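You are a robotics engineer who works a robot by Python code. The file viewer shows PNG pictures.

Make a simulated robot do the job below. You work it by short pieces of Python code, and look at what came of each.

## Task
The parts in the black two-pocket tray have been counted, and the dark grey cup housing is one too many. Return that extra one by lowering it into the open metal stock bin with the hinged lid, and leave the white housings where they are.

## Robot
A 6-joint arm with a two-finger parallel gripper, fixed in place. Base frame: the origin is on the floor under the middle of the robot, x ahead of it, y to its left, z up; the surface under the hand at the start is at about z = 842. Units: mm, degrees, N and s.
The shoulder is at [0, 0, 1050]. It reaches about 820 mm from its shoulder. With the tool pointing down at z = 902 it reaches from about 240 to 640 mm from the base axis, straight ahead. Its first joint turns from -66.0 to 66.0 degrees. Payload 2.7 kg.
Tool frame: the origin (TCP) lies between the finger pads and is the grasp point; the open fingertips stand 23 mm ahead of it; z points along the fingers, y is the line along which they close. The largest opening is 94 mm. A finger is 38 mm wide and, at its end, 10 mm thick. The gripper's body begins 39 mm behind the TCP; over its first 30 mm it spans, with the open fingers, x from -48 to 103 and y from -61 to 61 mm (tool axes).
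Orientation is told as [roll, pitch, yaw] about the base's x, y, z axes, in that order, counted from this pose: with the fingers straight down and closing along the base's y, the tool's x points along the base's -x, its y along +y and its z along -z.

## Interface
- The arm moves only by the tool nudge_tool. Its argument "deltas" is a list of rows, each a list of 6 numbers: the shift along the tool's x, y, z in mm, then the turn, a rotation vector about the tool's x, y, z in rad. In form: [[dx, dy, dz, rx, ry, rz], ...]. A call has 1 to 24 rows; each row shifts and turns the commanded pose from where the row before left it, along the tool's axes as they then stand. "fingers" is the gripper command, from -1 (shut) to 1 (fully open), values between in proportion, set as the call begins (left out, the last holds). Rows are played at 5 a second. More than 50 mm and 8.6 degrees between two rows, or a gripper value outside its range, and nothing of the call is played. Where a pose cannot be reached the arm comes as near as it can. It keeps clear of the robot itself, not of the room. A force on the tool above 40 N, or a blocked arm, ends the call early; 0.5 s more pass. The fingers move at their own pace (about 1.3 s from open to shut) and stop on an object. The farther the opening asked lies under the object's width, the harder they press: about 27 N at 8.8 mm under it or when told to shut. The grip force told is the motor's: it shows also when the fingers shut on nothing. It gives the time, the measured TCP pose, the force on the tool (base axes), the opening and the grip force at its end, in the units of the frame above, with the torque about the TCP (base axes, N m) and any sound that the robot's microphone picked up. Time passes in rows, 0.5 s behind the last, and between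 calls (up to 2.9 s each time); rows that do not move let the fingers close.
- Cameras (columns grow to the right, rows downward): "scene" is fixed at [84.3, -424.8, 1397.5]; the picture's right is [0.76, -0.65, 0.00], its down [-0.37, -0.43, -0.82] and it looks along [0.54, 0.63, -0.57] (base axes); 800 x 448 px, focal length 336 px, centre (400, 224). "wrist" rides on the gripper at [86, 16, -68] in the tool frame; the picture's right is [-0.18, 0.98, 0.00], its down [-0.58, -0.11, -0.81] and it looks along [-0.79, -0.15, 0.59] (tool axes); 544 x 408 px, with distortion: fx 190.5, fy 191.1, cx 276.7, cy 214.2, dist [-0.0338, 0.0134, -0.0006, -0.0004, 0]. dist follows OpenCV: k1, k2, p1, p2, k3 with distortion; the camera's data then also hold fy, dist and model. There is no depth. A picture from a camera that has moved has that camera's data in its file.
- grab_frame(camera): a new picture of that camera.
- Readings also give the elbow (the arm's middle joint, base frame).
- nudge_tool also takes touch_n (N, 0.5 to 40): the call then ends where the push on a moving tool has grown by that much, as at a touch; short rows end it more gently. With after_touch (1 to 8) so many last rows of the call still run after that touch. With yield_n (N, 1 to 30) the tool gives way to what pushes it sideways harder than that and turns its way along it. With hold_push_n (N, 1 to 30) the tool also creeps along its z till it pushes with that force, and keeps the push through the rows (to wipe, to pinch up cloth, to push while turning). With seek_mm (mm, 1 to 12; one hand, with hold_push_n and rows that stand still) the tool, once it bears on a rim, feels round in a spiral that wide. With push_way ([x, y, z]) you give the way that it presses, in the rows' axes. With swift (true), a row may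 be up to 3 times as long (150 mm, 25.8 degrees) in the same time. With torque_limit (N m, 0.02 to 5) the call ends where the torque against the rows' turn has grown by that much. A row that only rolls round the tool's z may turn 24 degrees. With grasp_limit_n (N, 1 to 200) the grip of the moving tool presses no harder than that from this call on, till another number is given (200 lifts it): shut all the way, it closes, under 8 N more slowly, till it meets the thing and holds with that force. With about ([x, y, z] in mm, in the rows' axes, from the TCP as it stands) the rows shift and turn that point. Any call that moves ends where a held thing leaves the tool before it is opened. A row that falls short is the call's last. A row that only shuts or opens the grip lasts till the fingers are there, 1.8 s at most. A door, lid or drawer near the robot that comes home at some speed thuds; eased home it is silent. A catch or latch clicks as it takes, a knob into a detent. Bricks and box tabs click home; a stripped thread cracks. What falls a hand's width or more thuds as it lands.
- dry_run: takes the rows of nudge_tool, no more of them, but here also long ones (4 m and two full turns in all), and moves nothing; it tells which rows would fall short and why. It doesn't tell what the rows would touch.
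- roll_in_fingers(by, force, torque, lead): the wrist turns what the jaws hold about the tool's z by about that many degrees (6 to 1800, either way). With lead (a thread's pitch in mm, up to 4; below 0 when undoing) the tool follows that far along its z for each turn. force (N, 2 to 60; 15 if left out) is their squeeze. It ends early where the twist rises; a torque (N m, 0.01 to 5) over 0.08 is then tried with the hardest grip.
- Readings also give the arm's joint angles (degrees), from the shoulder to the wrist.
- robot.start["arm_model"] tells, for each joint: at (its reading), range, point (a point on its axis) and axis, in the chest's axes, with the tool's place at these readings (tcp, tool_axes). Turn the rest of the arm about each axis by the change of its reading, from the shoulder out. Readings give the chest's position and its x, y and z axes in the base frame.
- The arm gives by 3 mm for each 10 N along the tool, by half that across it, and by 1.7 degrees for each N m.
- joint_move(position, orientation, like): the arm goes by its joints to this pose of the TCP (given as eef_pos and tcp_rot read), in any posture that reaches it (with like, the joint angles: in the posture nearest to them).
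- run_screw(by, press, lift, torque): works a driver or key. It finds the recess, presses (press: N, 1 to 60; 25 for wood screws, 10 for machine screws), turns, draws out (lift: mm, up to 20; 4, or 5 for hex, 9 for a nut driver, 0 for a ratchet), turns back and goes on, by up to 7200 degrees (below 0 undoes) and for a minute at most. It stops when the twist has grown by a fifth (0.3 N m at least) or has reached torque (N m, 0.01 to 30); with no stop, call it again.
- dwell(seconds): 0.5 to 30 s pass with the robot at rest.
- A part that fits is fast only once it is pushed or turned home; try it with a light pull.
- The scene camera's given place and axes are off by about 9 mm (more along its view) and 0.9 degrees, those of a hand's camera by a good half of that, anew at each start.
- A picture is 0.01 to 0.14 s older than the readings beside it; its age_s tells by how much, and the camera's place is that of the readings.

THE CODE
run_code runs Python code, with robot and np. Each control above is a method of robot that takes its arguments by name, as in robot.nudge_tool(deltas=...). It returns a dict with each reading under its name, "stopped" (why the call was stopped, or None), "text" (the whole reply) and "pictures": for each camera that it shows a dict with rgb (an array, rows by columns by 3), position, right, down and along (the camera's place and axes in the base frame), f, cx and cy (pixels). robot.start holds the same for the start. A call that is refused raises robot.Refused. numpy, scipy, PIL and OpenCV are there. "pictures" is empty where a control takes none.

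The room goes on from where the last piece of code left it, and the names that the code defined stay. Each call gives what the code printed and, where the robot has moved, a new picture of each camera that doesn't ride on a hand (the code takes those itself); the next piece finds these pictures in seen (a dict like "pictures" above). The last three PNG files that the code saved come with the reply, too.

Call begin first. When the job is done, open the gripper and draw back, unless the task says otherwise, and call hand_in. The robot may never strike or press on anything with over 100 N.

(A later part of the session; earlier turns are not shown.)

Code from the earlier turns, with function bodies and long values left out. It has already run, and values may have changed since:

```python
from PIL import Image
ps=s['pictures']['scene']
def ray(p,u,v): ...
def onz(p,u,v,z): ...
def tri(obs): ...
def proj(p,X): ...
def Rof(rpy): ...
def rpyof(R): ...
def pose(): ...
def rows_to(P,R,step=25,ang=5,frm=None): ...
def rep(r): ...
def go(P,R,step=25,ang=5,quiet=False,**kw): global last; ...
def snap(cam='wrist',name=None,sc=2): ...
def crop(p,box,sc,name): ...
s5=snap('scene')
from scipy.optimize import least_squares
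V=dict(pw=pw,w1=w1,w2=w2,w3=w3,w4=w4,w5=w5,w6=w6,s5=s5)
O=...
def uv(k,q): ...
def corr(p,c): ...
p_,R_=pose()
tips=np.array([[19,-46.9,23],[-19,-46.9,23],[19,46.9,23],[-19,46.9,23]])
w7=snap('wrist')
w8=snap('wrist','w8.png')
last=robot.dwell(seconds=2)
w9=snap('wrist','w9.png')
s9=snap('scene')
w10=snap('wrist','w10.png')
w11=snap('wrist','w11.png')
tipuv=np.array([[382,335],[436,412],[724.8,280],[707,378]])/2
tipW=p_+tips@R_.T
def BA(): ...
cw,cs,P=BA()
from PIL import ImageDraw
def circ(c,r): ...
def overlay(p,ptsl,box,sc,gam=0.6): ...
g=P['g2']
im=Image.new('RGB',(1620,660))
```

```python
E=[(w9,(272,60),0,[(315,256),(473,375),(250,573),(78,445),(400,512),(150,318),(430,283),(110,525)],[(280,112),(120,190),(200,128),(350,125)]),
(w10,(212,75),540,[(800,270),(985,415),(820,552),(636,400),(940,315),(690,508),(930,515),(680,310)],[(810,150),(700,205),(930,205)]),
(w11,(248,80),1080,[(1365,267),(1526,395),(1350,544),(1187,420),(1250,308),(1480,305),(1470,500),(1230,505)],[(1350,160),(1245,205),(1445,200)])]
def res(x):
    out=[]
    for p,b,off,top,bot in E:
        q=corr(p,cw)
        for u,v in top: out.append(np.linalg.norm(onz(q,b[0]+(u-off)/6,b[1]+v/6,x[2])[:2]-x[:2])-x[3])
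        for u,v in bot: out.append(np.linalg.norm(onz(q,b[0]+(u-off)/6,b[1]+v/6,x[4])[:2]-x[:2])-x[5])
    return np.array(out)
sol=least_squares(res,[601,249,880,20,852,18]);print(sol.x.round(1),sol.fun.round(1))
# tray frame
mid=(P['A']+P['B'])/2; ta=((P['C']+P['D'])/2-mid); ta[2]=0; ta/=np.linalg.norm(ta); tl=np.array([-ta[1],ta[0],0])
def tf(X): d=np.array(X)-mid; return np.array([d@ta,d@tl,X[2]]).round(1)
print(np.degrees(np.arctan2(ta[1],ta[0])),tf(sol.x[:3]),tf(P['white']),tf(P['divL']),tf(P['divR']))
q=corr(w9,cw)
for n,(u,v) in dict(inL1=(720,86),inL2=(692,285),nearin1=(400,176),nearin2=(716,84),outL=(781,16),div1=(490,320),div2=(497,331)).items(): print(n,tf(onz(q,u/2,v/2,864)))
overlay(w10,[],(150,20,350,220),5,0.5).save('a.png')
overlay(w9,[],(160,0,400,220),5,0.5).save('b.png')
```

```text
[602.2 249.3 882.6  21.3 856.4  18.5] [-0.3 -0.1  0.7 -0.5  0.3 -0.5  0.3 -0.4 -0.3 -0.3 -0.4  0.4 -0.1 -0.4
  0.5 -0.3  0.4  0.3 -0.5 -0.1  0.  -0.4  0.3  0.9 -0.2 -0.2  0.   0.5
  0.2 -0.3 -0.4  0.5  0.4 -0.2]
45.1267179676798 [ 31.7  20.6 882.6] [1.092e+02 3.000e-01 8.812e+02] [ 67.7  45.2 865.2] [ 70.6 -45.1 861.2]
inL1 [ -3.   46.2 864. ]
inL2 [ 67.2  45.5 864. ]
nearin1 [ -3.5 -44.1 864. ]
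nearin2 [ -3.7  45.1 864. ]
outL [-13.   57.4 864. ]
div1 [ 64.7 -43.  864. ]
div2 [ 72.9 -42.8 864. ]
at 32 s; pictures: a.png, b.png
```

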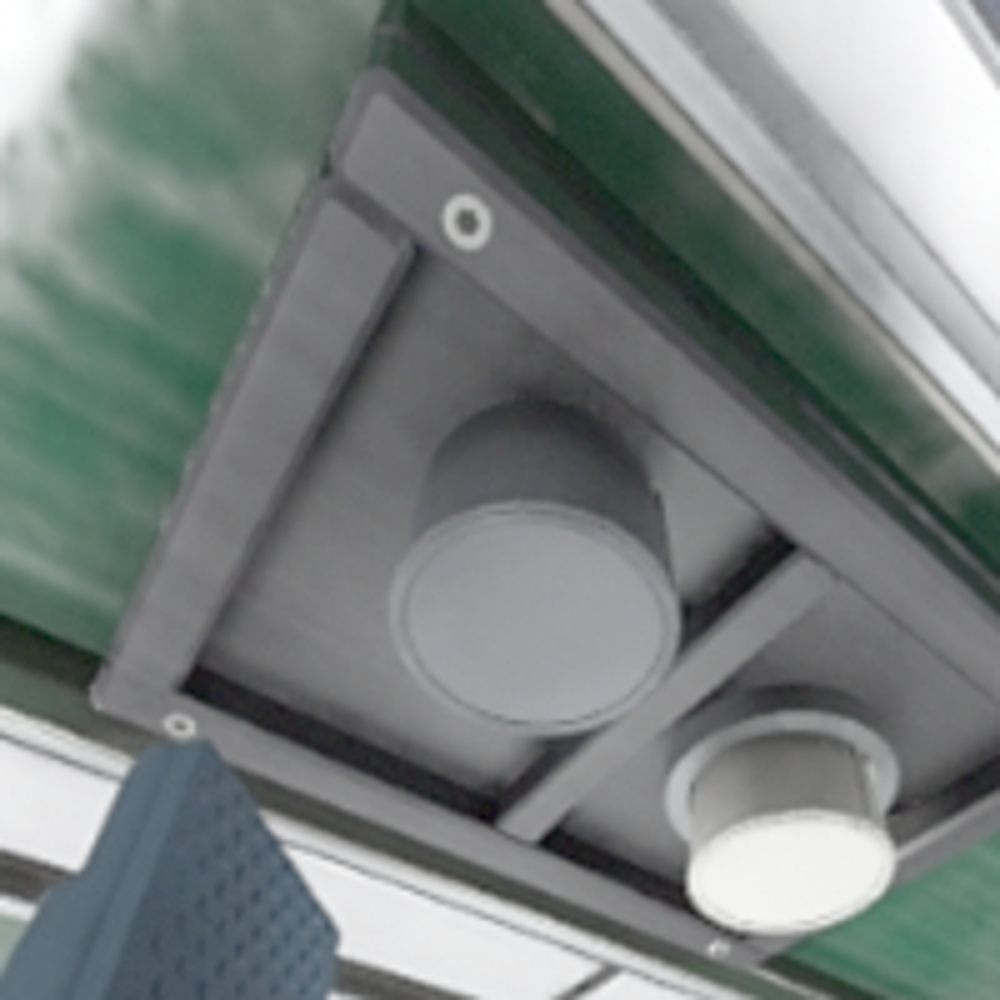

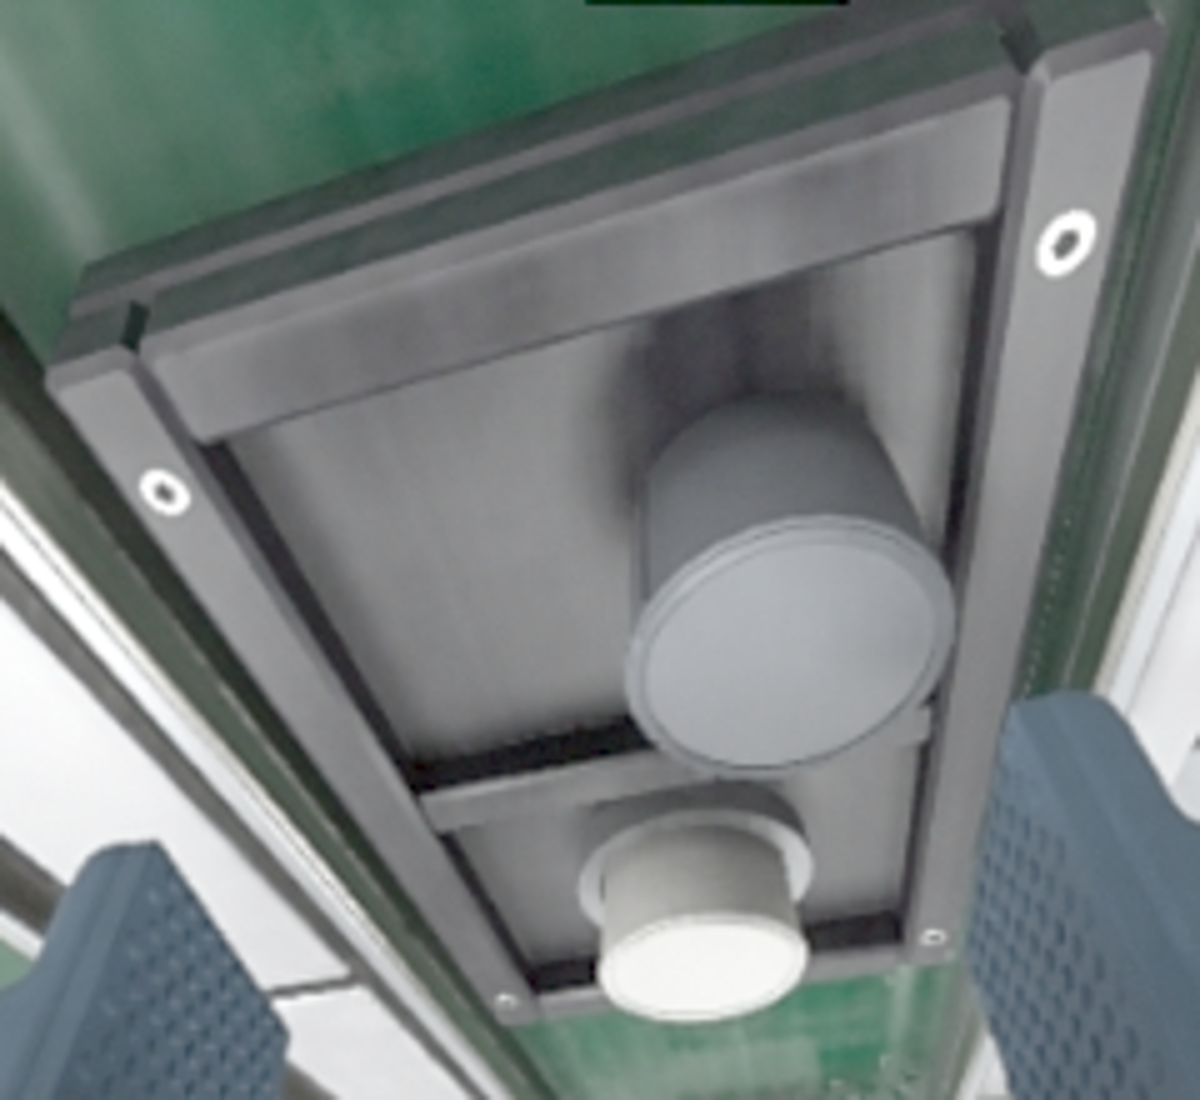

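```python
G=np.array([602.2,249.3,882.6])
Rg=Rof([0,-8,35])
r=go([598,246,935],Rg,step=15,ang=4,fingers=0.36)
r=go([600.4,248.1,915],Rg,step=8,touch_n=6)
last=robot.dwell(seconds=0.7);rep(last)
w12=snap('wrist')
overlay(w12,[circ(G,21.3),circ(G-[0,0,26.2],18.5)],(160,40,420,280),4,0.7).save('a.png')
```

```text
{'stopped': None, 'time': 33.6, 'eef_pos': [596.8, 245.6, 934.6], 'tcp_rot': [0.0, -7.9, 34.9], 'wrist_force': [0.6, 0.3, 0.2], 'wrist_torque': [0.02, -0.02, 0.02], 'gripper_width': 64.1, 'grip_force': 0.1, 'joint angles': [-26.4, 66.1, 0.0, 37.5, 1.2, 68.6, -8.8]}
{'stopped': None, 'time': 34.8, 'eef_pos': [600.2, 249.7, 915.3], 'tcp_rot': [-0.1, -7.8, 35.0], 'wrist_force': [0.0, -0.3, 0.0], 'wrist_torque': [-0.01, 0.01, -0.02], 'gripper_width': 64.1, 'grip_force': 0.1, 'joint angles': [-26.6, 69.0, 0.0, 35.3, 1.2, 67.9, -8.8]}
{'stopped': None, 'time': 35.5, 'eef_pos': [600.2, 249.7, 915.5], 'tcp_rot': [-0.1, -7.8, 35.0], 'wrist_force': [0.1, 0.0, 0.7], 'wrist_torque': [-0.02, 0.01, -0.03], 'gripper_width': 64.1, 'grip_force': 0.1, 'joint angles': [-26.6, 69.0, 0.0, 35.3, 1.2, 67.9, -8.8]}
at 36 s; pictures: scene, a.png
```

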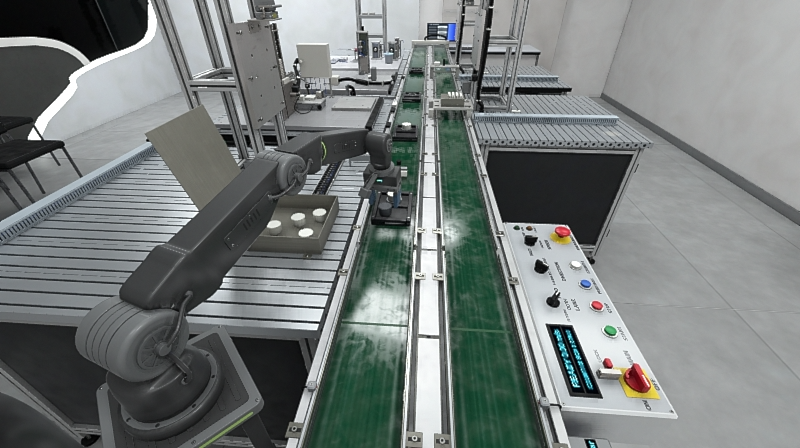

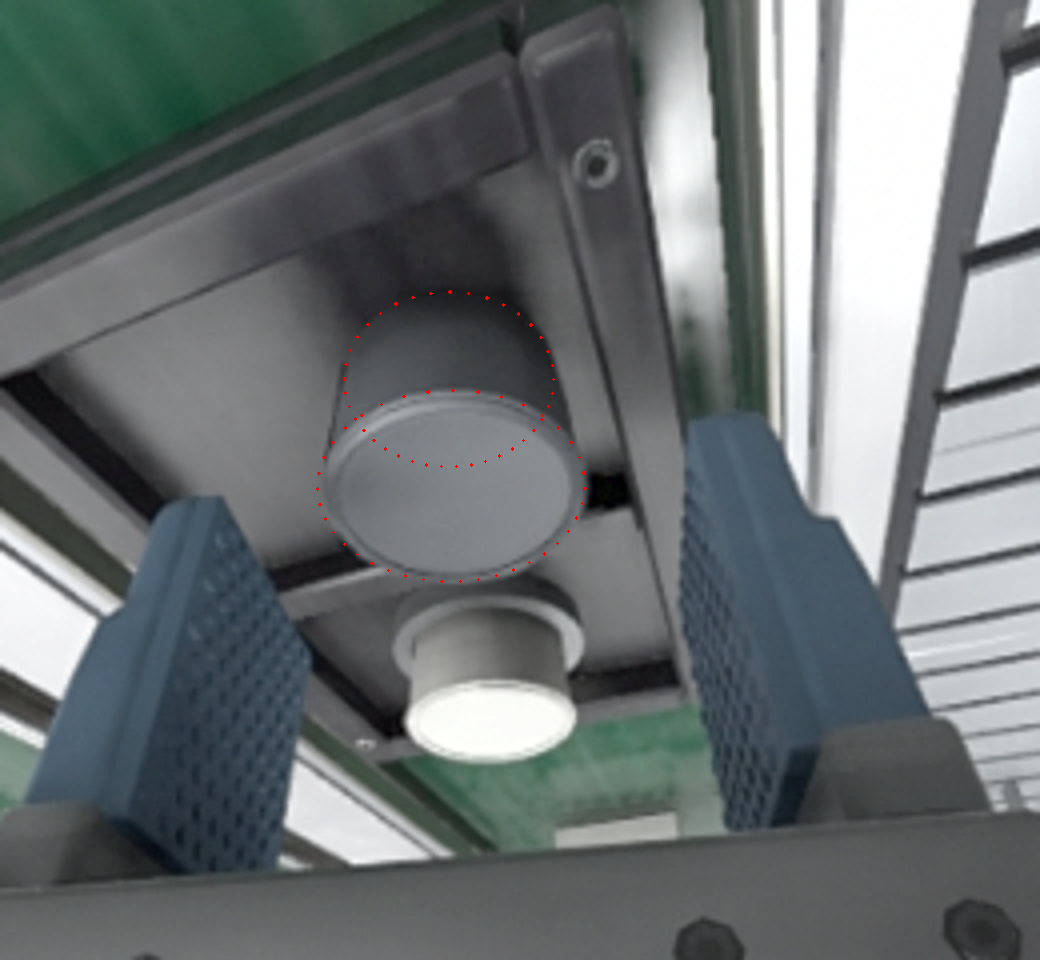

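```python
r=go([600.4,248.3,892.5],Rg,step=4,touch_n=4)
w13=snap('wrist')
overlay(w13,[circ(G,21.3),circ(G-[0,0,26.2],18.5)],(160,40,420,280),4,0.7).save('a.png')
```

```text
{'stopped': None, 'time': 37.1, 'eef_pos': [602.4, 248.1, 891.5], 'tcp_rot': [0.1, -8.3, 35.1], 'wrist_force': [0.6, 0.6, 0.8], 'wrist_torque': [-0.03, 0.02, -0.02], 'gripper_width': 64.1, 'grip_force': 0.0, 'joint angles': [-26.3, 70.3, 0.0, 36.8, 1.5, 64.7, -9.3]}
at 37 s; pictures: scene, a.png
```

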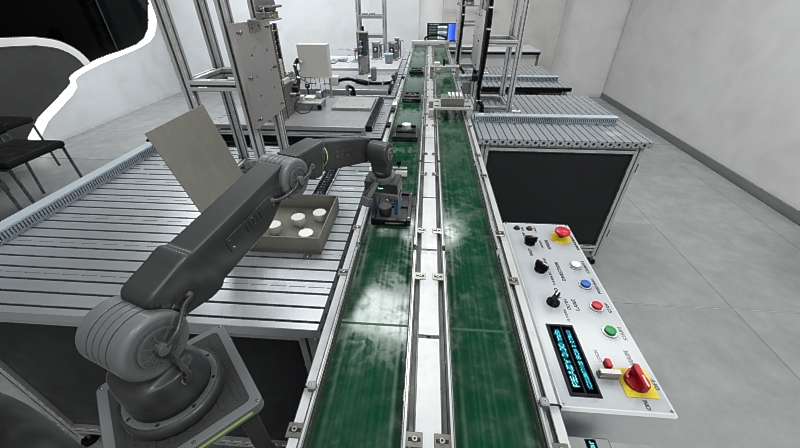

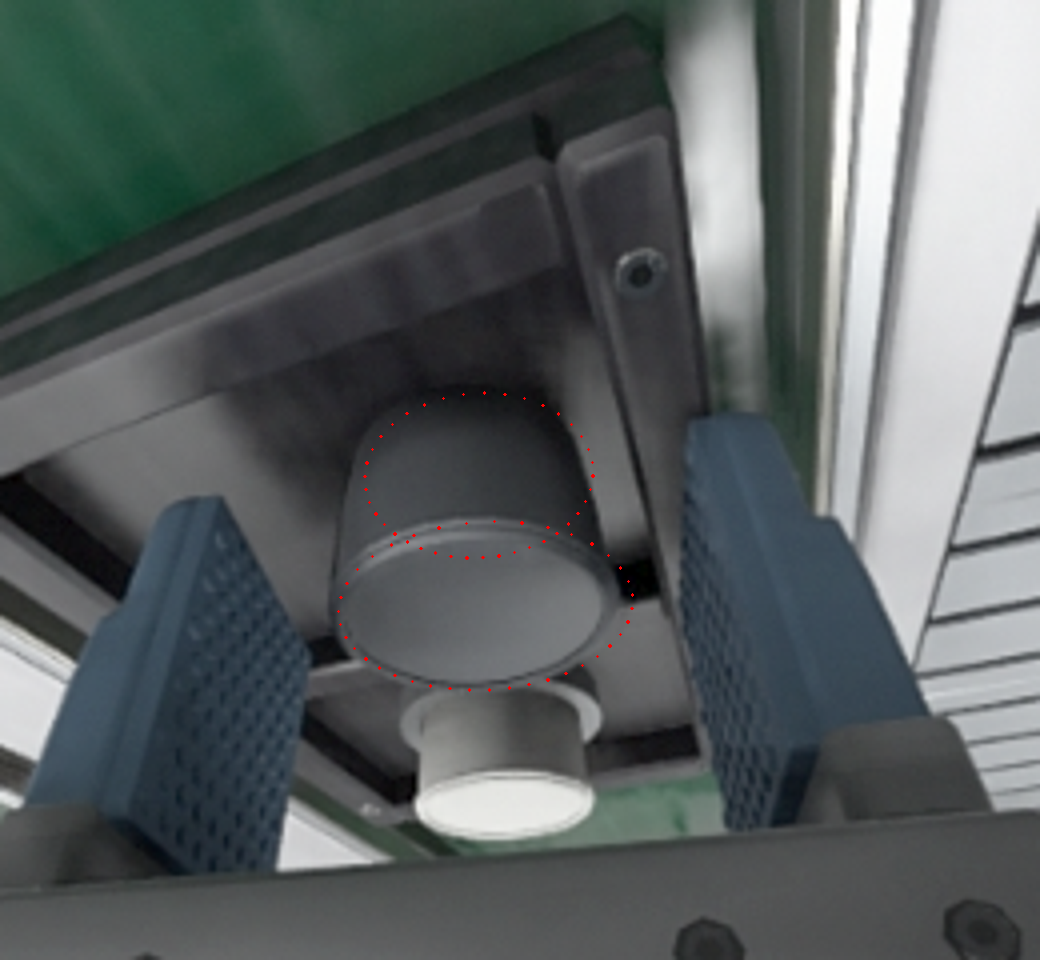

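```python
last=robot.nudge_tool(deltas=[[0]*6]*8,fingers=-1,grasp_limit_n=18); rep(last); print(last['text'])
grasp_pose=pose()
w14=snap('wrist')
overlay(w14,[circ(G,21.3),circ(G-[0,0,26.2],18.5)],(160,40,420,280),4,0.7).save('a.png')
```

```text
{'stopped': None, 'time': 40.1, 'eef_pos': [602.0, 248.4, 891.5], 'tcp_rot': [0.1, -8.3, 35.1], 'wrist_force': [-0.5, 0.8, -0.3], 'wrist_torque': [-0.02, -0.03, -0.01], 'gripper_width': 39.6, 'grip_force': 15.3, 'joint angles': [-26.3, 70.1, 0.0, 37.1, 1.5, 64.5, -9.2]}
time: 40.1
eef_pos: [602.0, 248.4, 891.5]
tcp_rot: [0.1, -8.3, 35.1]
wrist_force: [-0.5, 0.8, -0.3]
mean force: [0.08, 0.08, -0.03]
wrist_torque: [-0.02, -0.03, -0.01]
gripper_width: 39.6
grip_force: 15.3
joint angles: [-26.3, 70.1, 0.0, 37.1, 1.5, 64.5, -9.2]
elbow: [275.2, 139.0, 1129.1]
joints allow a turn about the tool's z of: [180.0, -160.0]
chest position: [0.5, 0.6, 1049.3]
chest axes: [[1.0, 0.0, 0.0], [0.0, 1.0, 0.0], [0.0, 0.0, 1.0]]
at 40 s; pictures: scene, a.png
```

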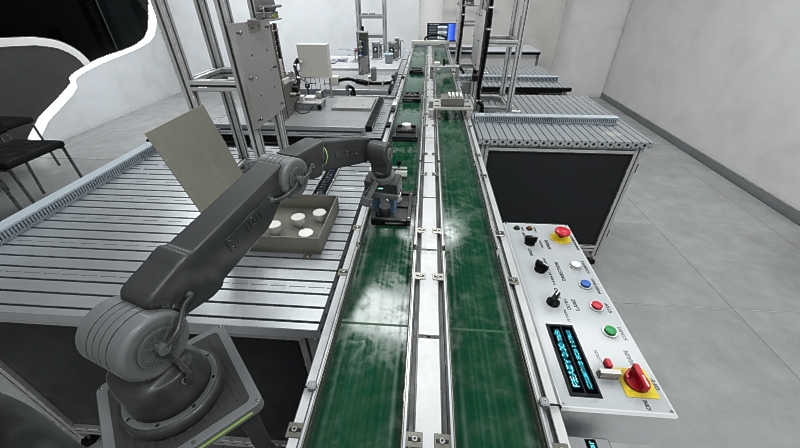

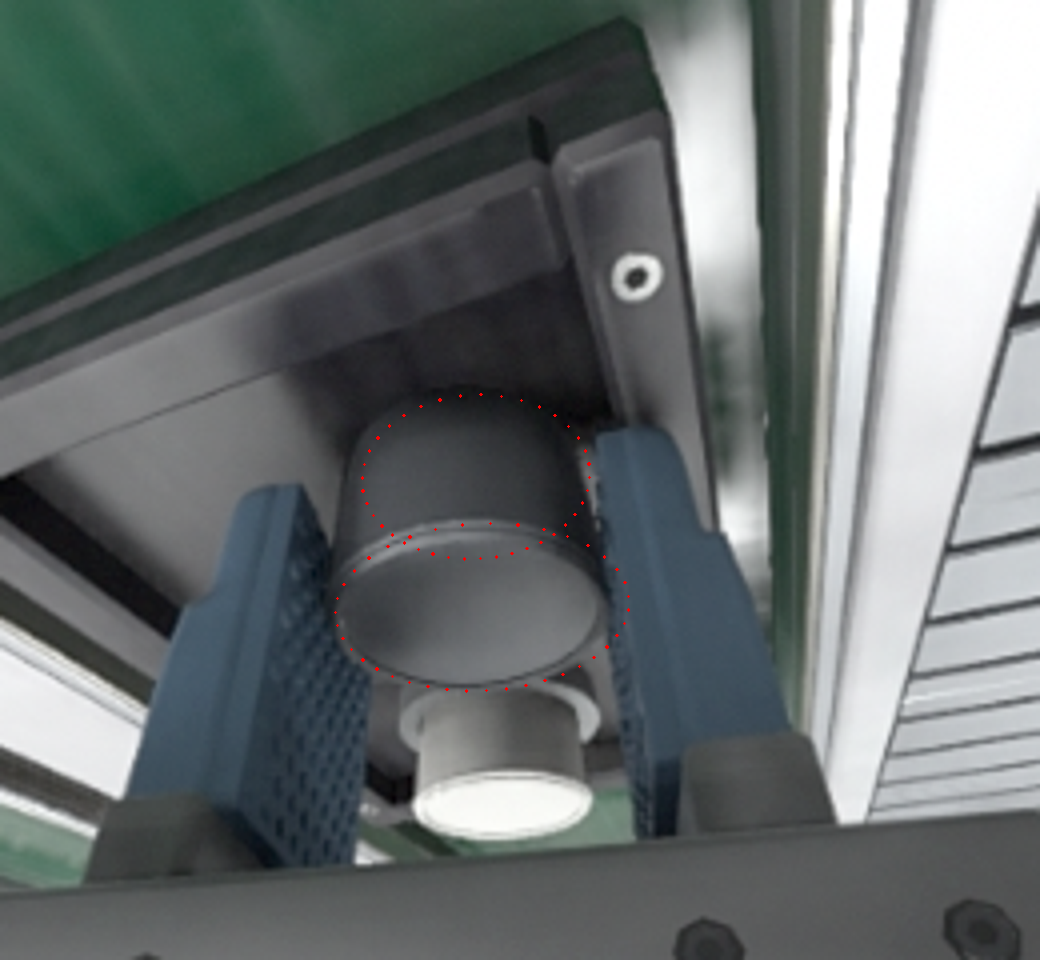

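```python
r=go([601,248.4,920],Rg,step=5)
r=go([590,246,975],Rg,step=12)
last=robot.dwell(seconds=1); rep(last)
w15=snap('wrist','w15.png')
```

```text
{'stopped': None, 'time': 41.7, 'eef_pos': [598.1, 249.9, 919.9], 'tcp_rot': [-0.1, -7.9, 34.6], 'wrist_force': [0.6, -0.4, -0.8], 'wrist_torque': [0.01, 0.02, 0.0], 'gripper_width': 39.6, 'grip_force': 15.5, 'joint angles': [-26.5, 67.7, 0.0, 36.8, 1.3, 67.5, -8.5]}
{'stopped': None, 'time': 43.1, 'eef_pos': [592.2, 244.4, 977.2], 'tcp_rot': [0.0, -8.1, 35.1], 'wrist_force': [0.0, -0.1, -0.5], 'wrist_torque': [0.01, 0.01, -0.01], 'gripper_width': 39.6, 'grip_force': 15.5, 'joint angles': [-26.4, 61.8, 0.0, 38.3, 1.3, 71.9, -9.1]}
{'stopped': None, 'time': 44.1, 'eef_pos': [592.1, 244.5, 976.7], 'tcp_rot': [0.0, -8.1, 35.1], 'wrist_force': [-0.4, -0.6, 0.5], 'wrist_torque': [-0.01, 0.0, -0.01], 'gripper_width': 39.6, 'grip_force': 15.1, 'joint angles': [-26.4, 61.9, 0.0, 38.3, 1.3, 71.9, -9.0]}
at 44 s; pictures: scene, w15.png
```

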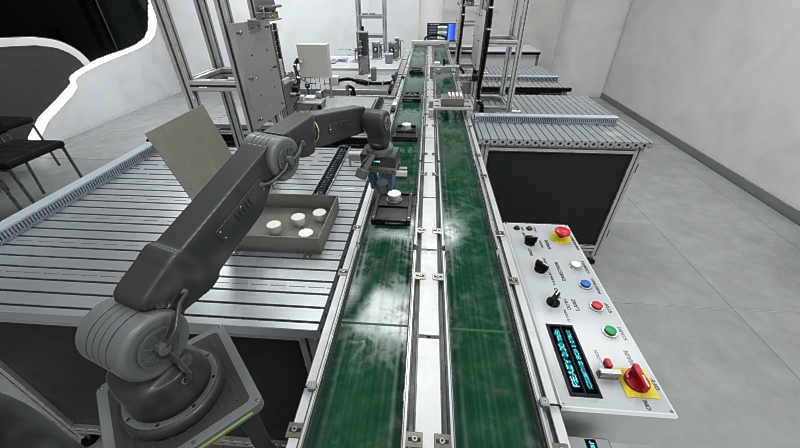

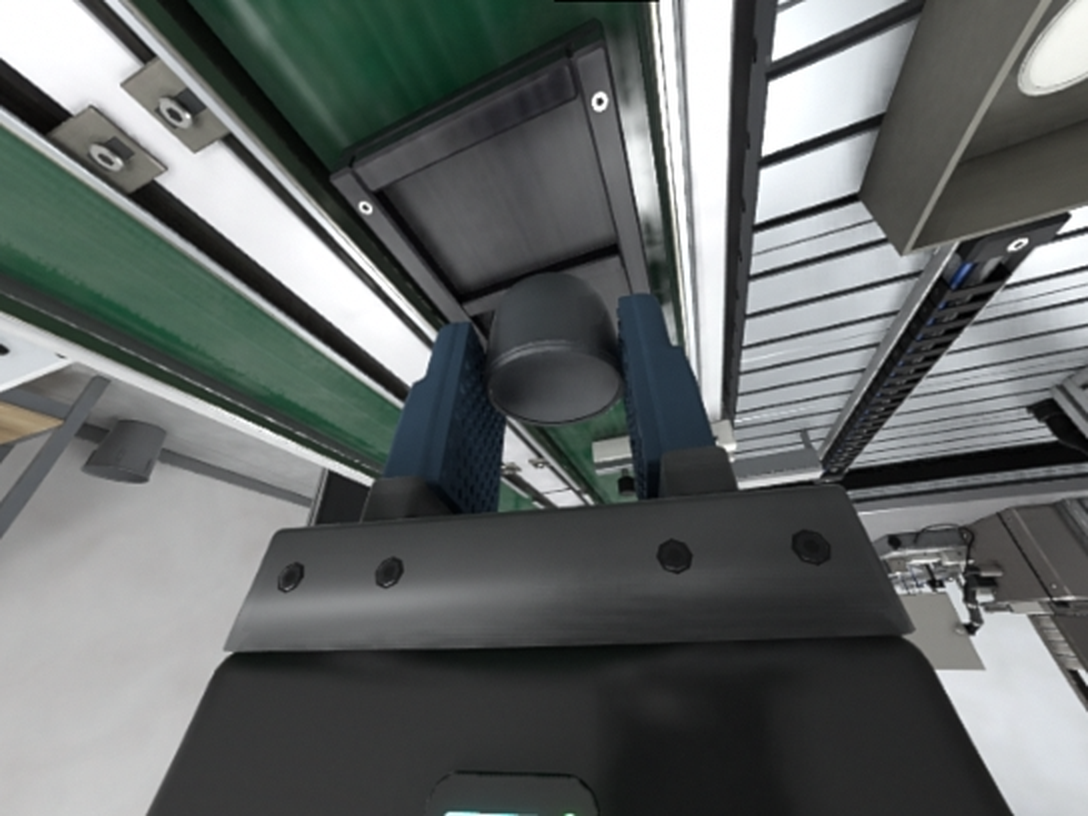

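```python
print('frame post',onz(corr(s5,cs),130+690/5,90+500/5,803).round())
Rb=Rof([0,-8.3,48])
print(robot.dry_run(deltas=rows_to([364,525,836],Rb,step=50))['text'])
r=go([480,380,985],Rof([0,-8.3,42]),step=18)
r=go([364,525,955],Rb,step=16)
w16=snap('wrist')
T=np.array([364,525,803.])
overlay(w16,[circ(T,21)]+[circ(P[k],21) for k in ('wa','wb','wc','wd')]+[np.linspace(P['c3'],P['c4'],30),np.linspace(P['c1'],P['c4'],30)],(0,0,544,408),2,0.9).save('a.png')
```

```text
frame post [422. 725. 803.]
every row is in reach
{'stopped': None, 'time': 46.5, 'eef_pos': [479.2, 379.4, 984.0], 'tcp_rot': [0.1, -8.6, 42.0], 'wrist_force': [-0.4, 0.0, 0.6], 'wrist_torque': [0.01, -0.01, 0.03], 'gripper_width': 39.6, 'grip_force': 15.3, 'joint angles': [-42.9, 52.3, 0.0, 55.0, 0.0, 64.1, 1.0]}
{'stopped': None, 'time': 49.4, 'eef_pos': [363.5, 524.5, 956.8], 'tcp_rot': [0.1, -7.9, 47.8], 'wrist_force': [-0.8, -0.8, -0.3], 'wrist_torque': [-0.02, -0.03, 0.01], 'gripper_width': 39.6, 'grip_force': 15.2, 'joint angles': [-60.0, 62.2, 0.0, 41.6, -1.7, 68.5, 12.8]}
at 49 s; pictures: scene, a.png
```

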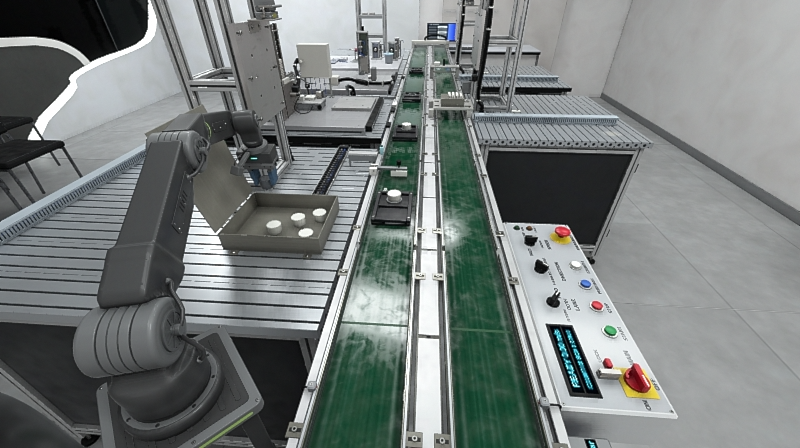

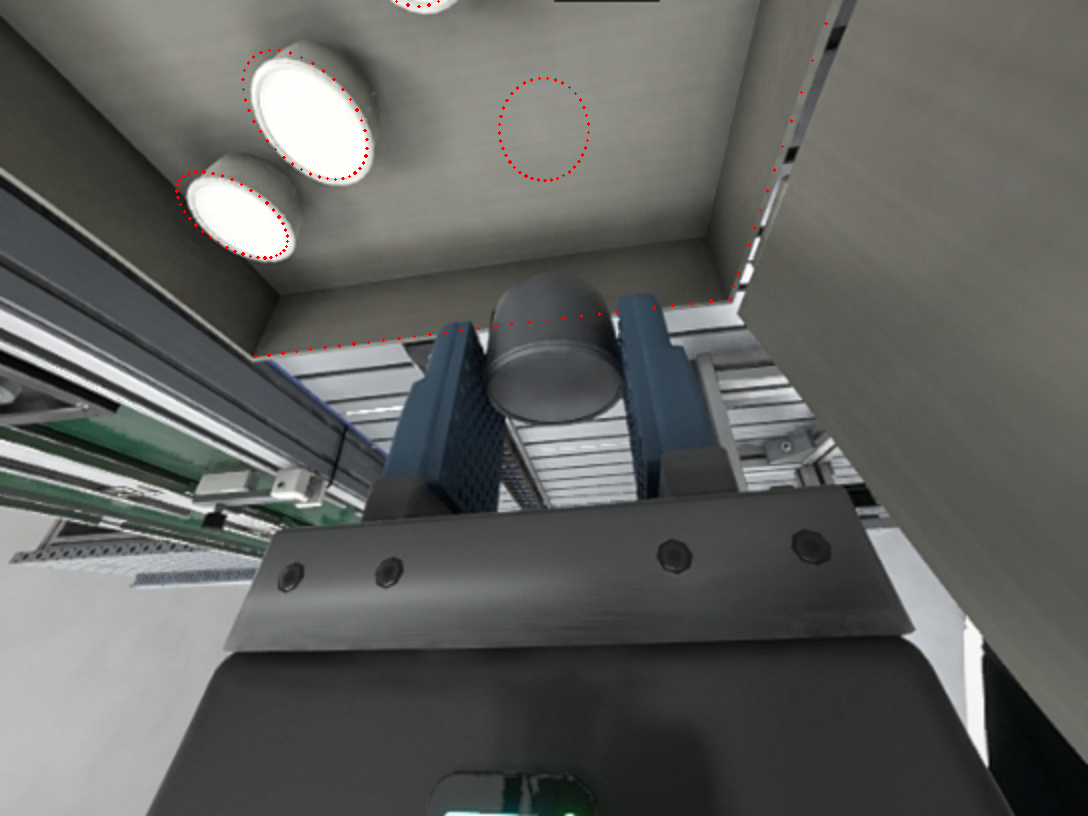

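```python
r=go([364,525,862],Rb,step=8,touch_n=5)
w17=snap('wrist')
overlay(w17,[circ(T,21)],(0,0,544,408),2,0.9).save('a.png')
s17=snap('scene'); crop(s17,(170,110,370,270),5,'b.png')
```

```text
{'stopped': None, 'time': 53.5, 'eef_pos': [364.7, 525.8, 863.2], 'tcp_rot': [0.2, -8.2, 48.1], 'wrist_force': [-0.2, -0.8, 0.2], 'wrist_torque': [-0.02, 0.0, 0.02], 'gripper_width': 39.6, 'grip_force': 15.2, 'joint angles': [-60.0, 69.5, 0.0, 44.5, -1.8, 58.0, 12.8]}
at 54 s; pictures: scene, a.png, b.png
```

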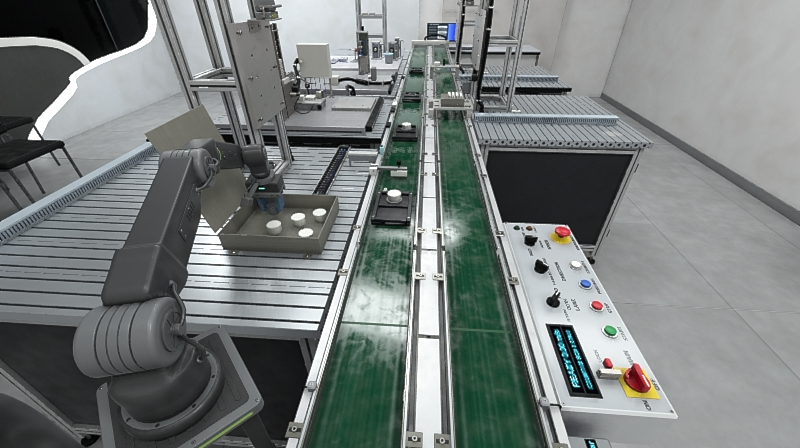

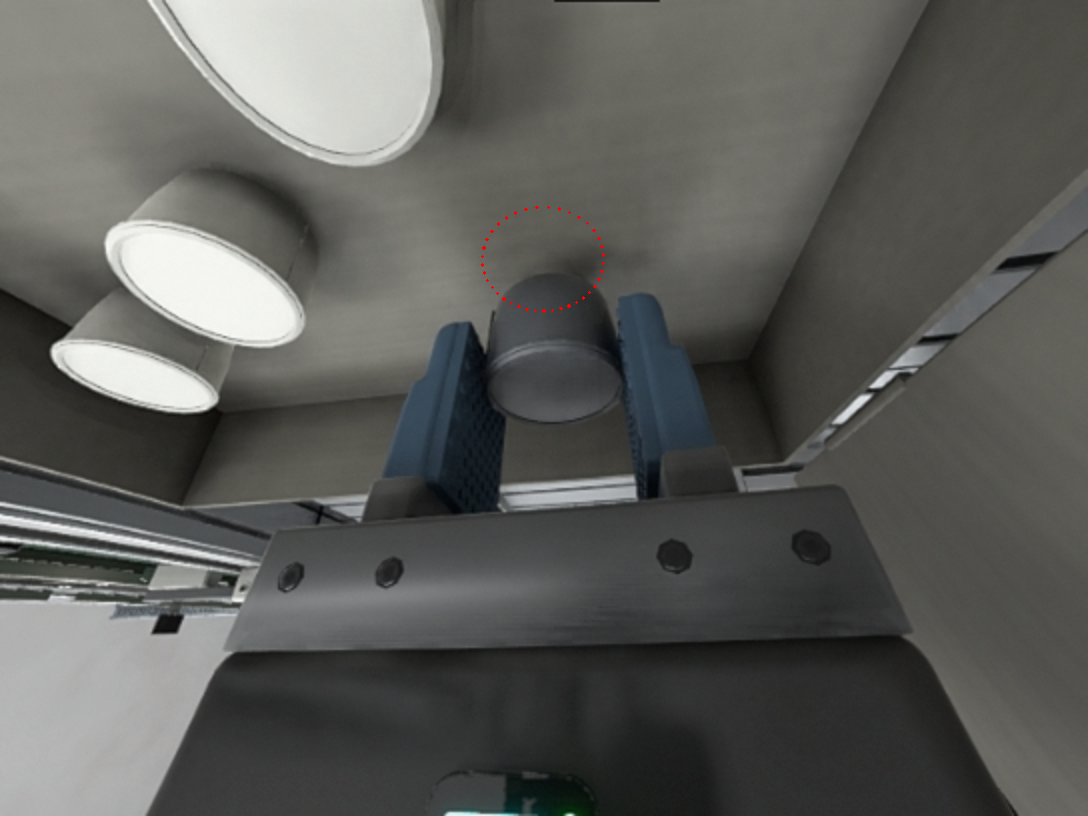

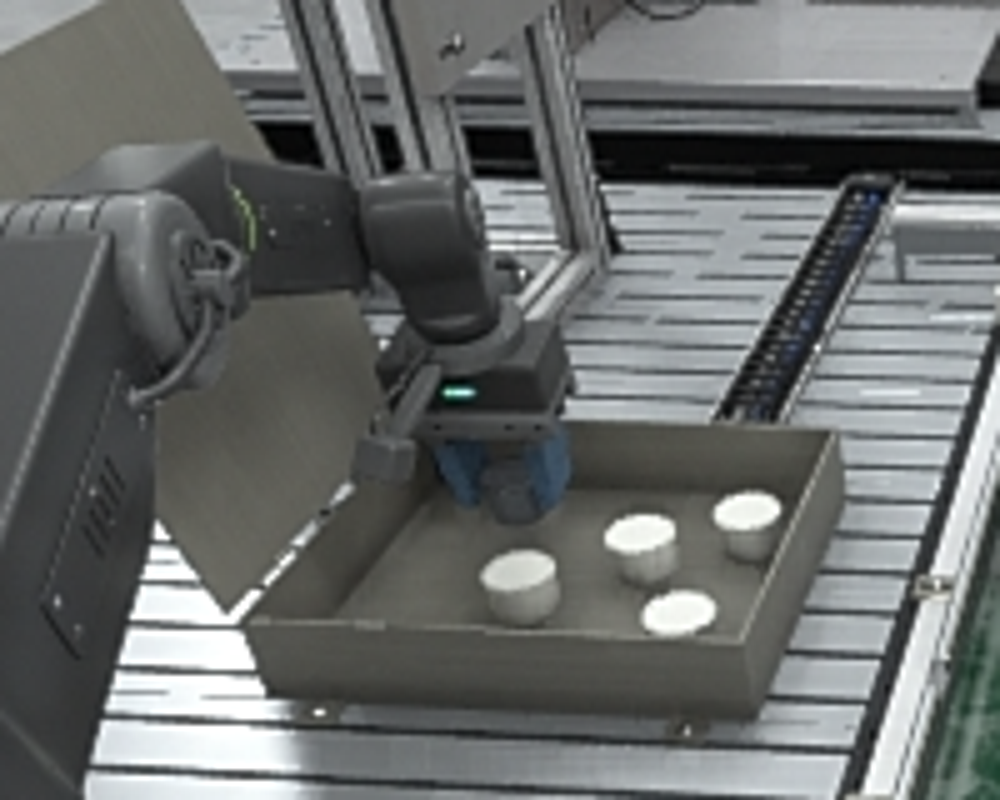

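```python
p0,Rn=pose()
r=go([p0[0],p0[1],830],Rn,step=1.5,touch_n=2.5)
last=robot.dwell(seconds=0.8); print(last['text'])
w18=snap('wrist')
overlay(w18,[circ(T,21)],(0,0,544,408),2,0.9).save('a.png')
```

```text
STOP time: 57.3
eef_pos: [364.7, 525.7, 842.1]
tcp_rot: [0.2, -8.2, 48.1]
wrist_force: [0.1, -0.6, 0.9]
wrist_torque: [0.0, -0.01, 0.0]
gripper_width: 39.6
grip_force: 15.2
joint angles: [-60.0, 71.7, 0.0, 43.8, -1.8, 56.4, 12.9]
elbow: [156.3, 273.5, 1122.2]
joints allow a turn about the tool's z of: [160.0, -180.0]
chest position: [0.5, 0.6, 1049.3]
chest axes: [[1.0, 0.0, 0.0], [0.0, 1.0, 0.0], [0.0, 0.0, 1.0]]
stopped in row 17: the force on the tool changed by as much as was asked; the commanded pose now lies on the row's line, as far along as the tool got
{'stopped': "stopped in row 17: the force on the tool changed by as much as was asked; the commanded pose now lies on the row's line, as far along as the tool got", 'time': 57.3, 'eef_pos': [364.7, 525.7, 842.1], 'tcp_rot': [0.2, -8.2, 48.1], 'wrist_force': [0.1, -0.6, 0.9], 'wrist_torque': [0.0, -0.01, 0.0], 'gripper_width': 39.6, 'grip_force': 15.2, 'joint angles': [-60.0, 71.7, 0.0, 43.8, -1.8, 56.4, 12.9]}
time: 58.1
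eef_pos: [364.7, 525.7, 842.1]
tcp_rot: [0.2, -8.2, 48.1]
wrist_force: [-0.2, -1.0, 0.0]
mean force: [-0.07, -0.04, 0.06]
wrist_torque: [-0.01, 0.0, 0.01]
gripper_width: 39.6
grip_force: 15.0
joint angles: [-60.0, 71.7, 0.0, 43.8, -1.8, 56.4, 12.9]
elbow: [156.3, 273.5, 1122.2]
chest position: [0.5, 0.6, 1049.3]
chest axes: [[1.0, 0.0, 0.0], [0.0, 1.0, 0.0], [0.0, 0.0, 1.0]]
at 58 s; pictures: scene, a.png
```

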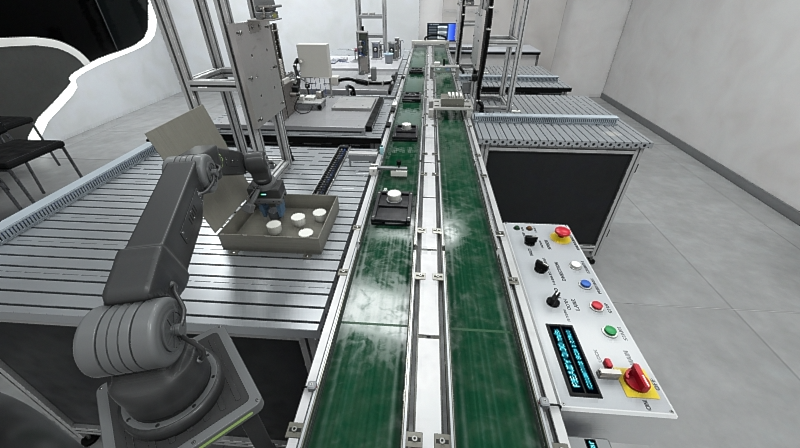

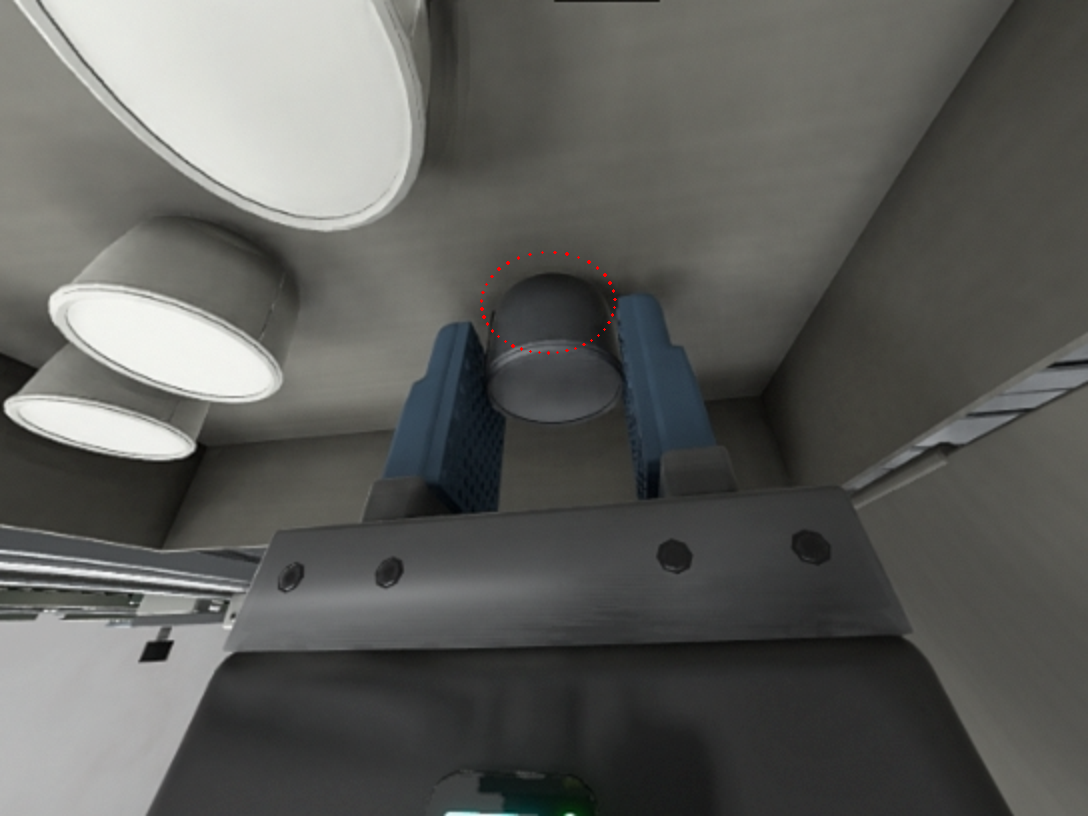

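```python
p0,Rn=pose()
d=Rn.T@np.array([0,0,-0.5])
last=robot.nudge_tool(deltas=[[*map(float,d),0,0,0]]*2+[[0]*6]*4); print(last['text'])
```

```text
time: 59.4
eef_pos: [364.8, 525.8, 842.0]
tcp_rot: [0.2, -8.4, 48.0]
wrist_force: [1.0, -1.0, 2.7]
mean force: [-0.21, -0.54, 2.25]
wrist_torque: [-0.01, 0.0, 0.03]
gripper_width: 39.6
grip_force: 14.8
joint angles: [-60.0, 71.7, 0.0, 43.9, -1.9, 56.3, 12.9]
elbow: [155.9, 270.2, 1120.6]
joints allow a turn about the tool's z of: [160.0, -180.0]
chest position: [0.5, 0.6, 1049.3]
chest axes: [[1.0, 0.0, 0.0], [0.0, 1.0, 0.0], [0.0, 0.0, 1.0]]
at 59 s; pictures: scene
```

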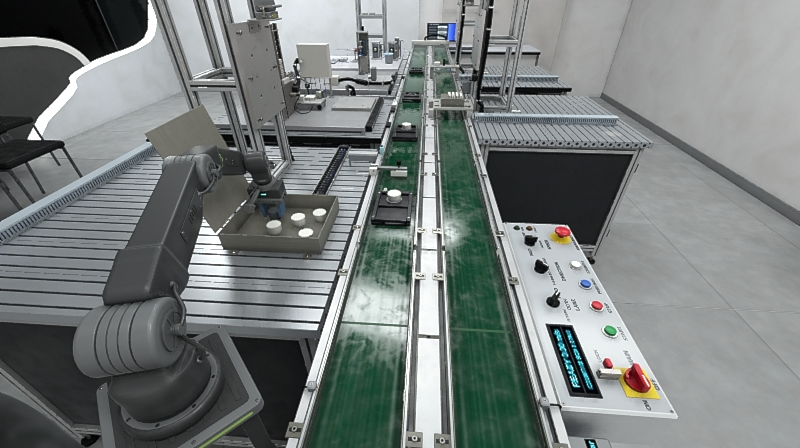

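```python
last=robot.nudge_tool(deltas=[[0]*6]*6,fingers=0.3); rep(last)
p0,Rn=pose()
r=go([p0[0],p0[1],885],Rn,step=6,touch_n=6)
r=go([p0[0],p0[1]-5,975],Rn,step=15)
w19=snap('wrist','w19.png')
```

```text
{'stopped': None, 'time': 61.4, 'eef_pos': [364.6, 525.5, 841.3], 'tcp_rot': [0.2, -8.2, 48.1], 'wrist_force': [0.2, 0.8, 0.2], 'wrist_torque': [-0.02, 0.0, 0.03], 'gripper_width': 60.7, 'grip_force': 0.0, 'joint angles': [-60.0, 71.8, 0.0, 43.9, -1.9, 56.2, 12.9]}
{'stopped': None, 'time': 63.5, 'eef_pos': [365.2, 525.3, 884.4], 'tcp_rot': [0.1, -8.4, 47.9], 'wrist_force': [0.6, 0.3, 0.0], 'wrist_torque': [-0.01, 0.01, -0.02], 'gripper_width': 60.7, 'grip_force': 0.0, 'joint angles': [-59.9, 67.4, 0.0, 44.7, -1.8, 59.8, 12.7]}
{'stopped': None, 'time': 65.4, 'eef_pos': [365.8, 520.1, 975.3], 'tcp_rot': [0.2, -8.2, 48.6], 'wrist_force': [0.1, 0.0, -0.8], 'wrist_torque': [0.02, 0.02, 0.01], 'gripper_width': 60.7, 'grip_force': 0.1, 'joint angles': [-59.7, 59.8, 0.0, 42.9, -1.5, 69.3, 11.6]}
at 65 s; pictures: scene, w19.png
```

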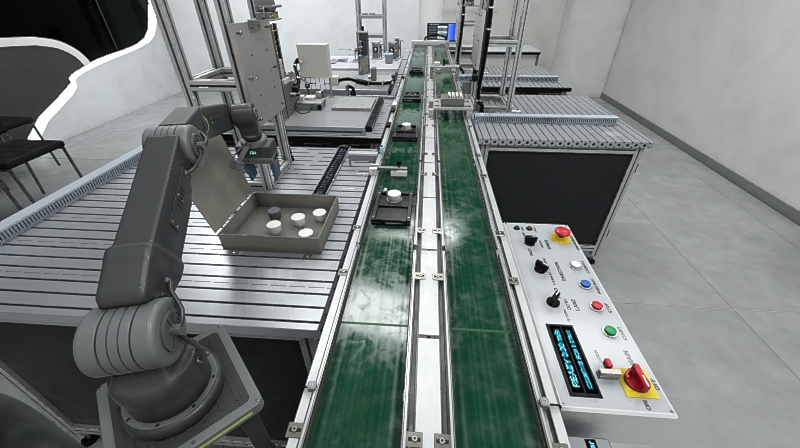

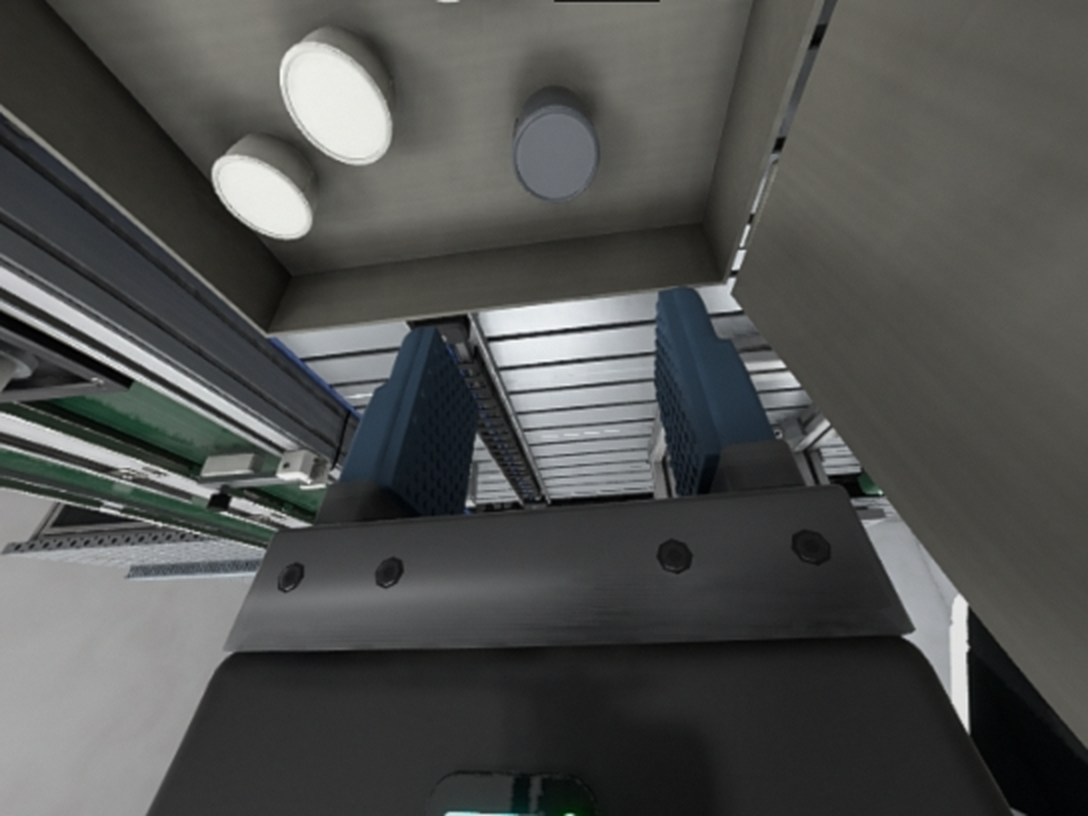

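```python
r=go([400,380,1060],Rof([0,0,45]),step=20,fingers=1)
w20=snap('wrist','w20.png')
r=go([465,-10,1116],Rof([0,0,0]))
last=robot.dwell(seconds=2); rep(last)
s20=snap('scene')
im=Image.new('RGB',(1200,1280))
for i,p in enumerate((ps,s20)):
    im.paste(Image.fromarray(p['rgb']).crop((170,110,470,270)).resize((1200,640),Image.BICUBIC),(0,640*i))
im.save('a.png')
```

```text
{'stopped': None, 'time': 67.6, 'eef_pos': [397.6, 380.3, 1060.0], 'tcp_rot': [0.2, -0.3, 44.8], 'wrist_force': [0.1, 0.4, -0.4], 'wrist_torque': [-0.01, -0.02, -0.04], 'gripper_width': 93.8, 'grip_force': 0.1, 'joint angles': [-48.7, 40.4, 0.0, 62.4, 0.0, 77.0, 3.9]}
{'stopped': None, 'time': 71.5, 'eef_pos': [464.8, -9.8, 1117.6], 'tcp_rot': [-0.2, 0.1, 0.1], 'wrist_force': [0.6, 0.0, -0.2], 'wrist_torque': [-0.03, -0.01, 0.02], 'gripper_width': 93.8, 'grip_force': 0.1, 'joint angles': [-4.9, 21.8, 0.0, 81.6, -0.2, 76.7, 4.9]}
{'stopped': None, 'time': 73.5, 'eef_pos': [464.8, -9.6, 1117.9], 'tcp_rot': [-0.3, 0.1, 0.1], 'wrist_force': [0.1, 0.9, 0.4], 'wrist_torque': [0.01, 0.01, -0.03], 'gripper_width': 93.8, 'grip_force': 0.1, 'joint angles': [-5.0, 21.8, 0.0, 81.6, -0.3, 76.7, 4.9]}
at 73 s; pictures: scene, w20.png, a.png
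```

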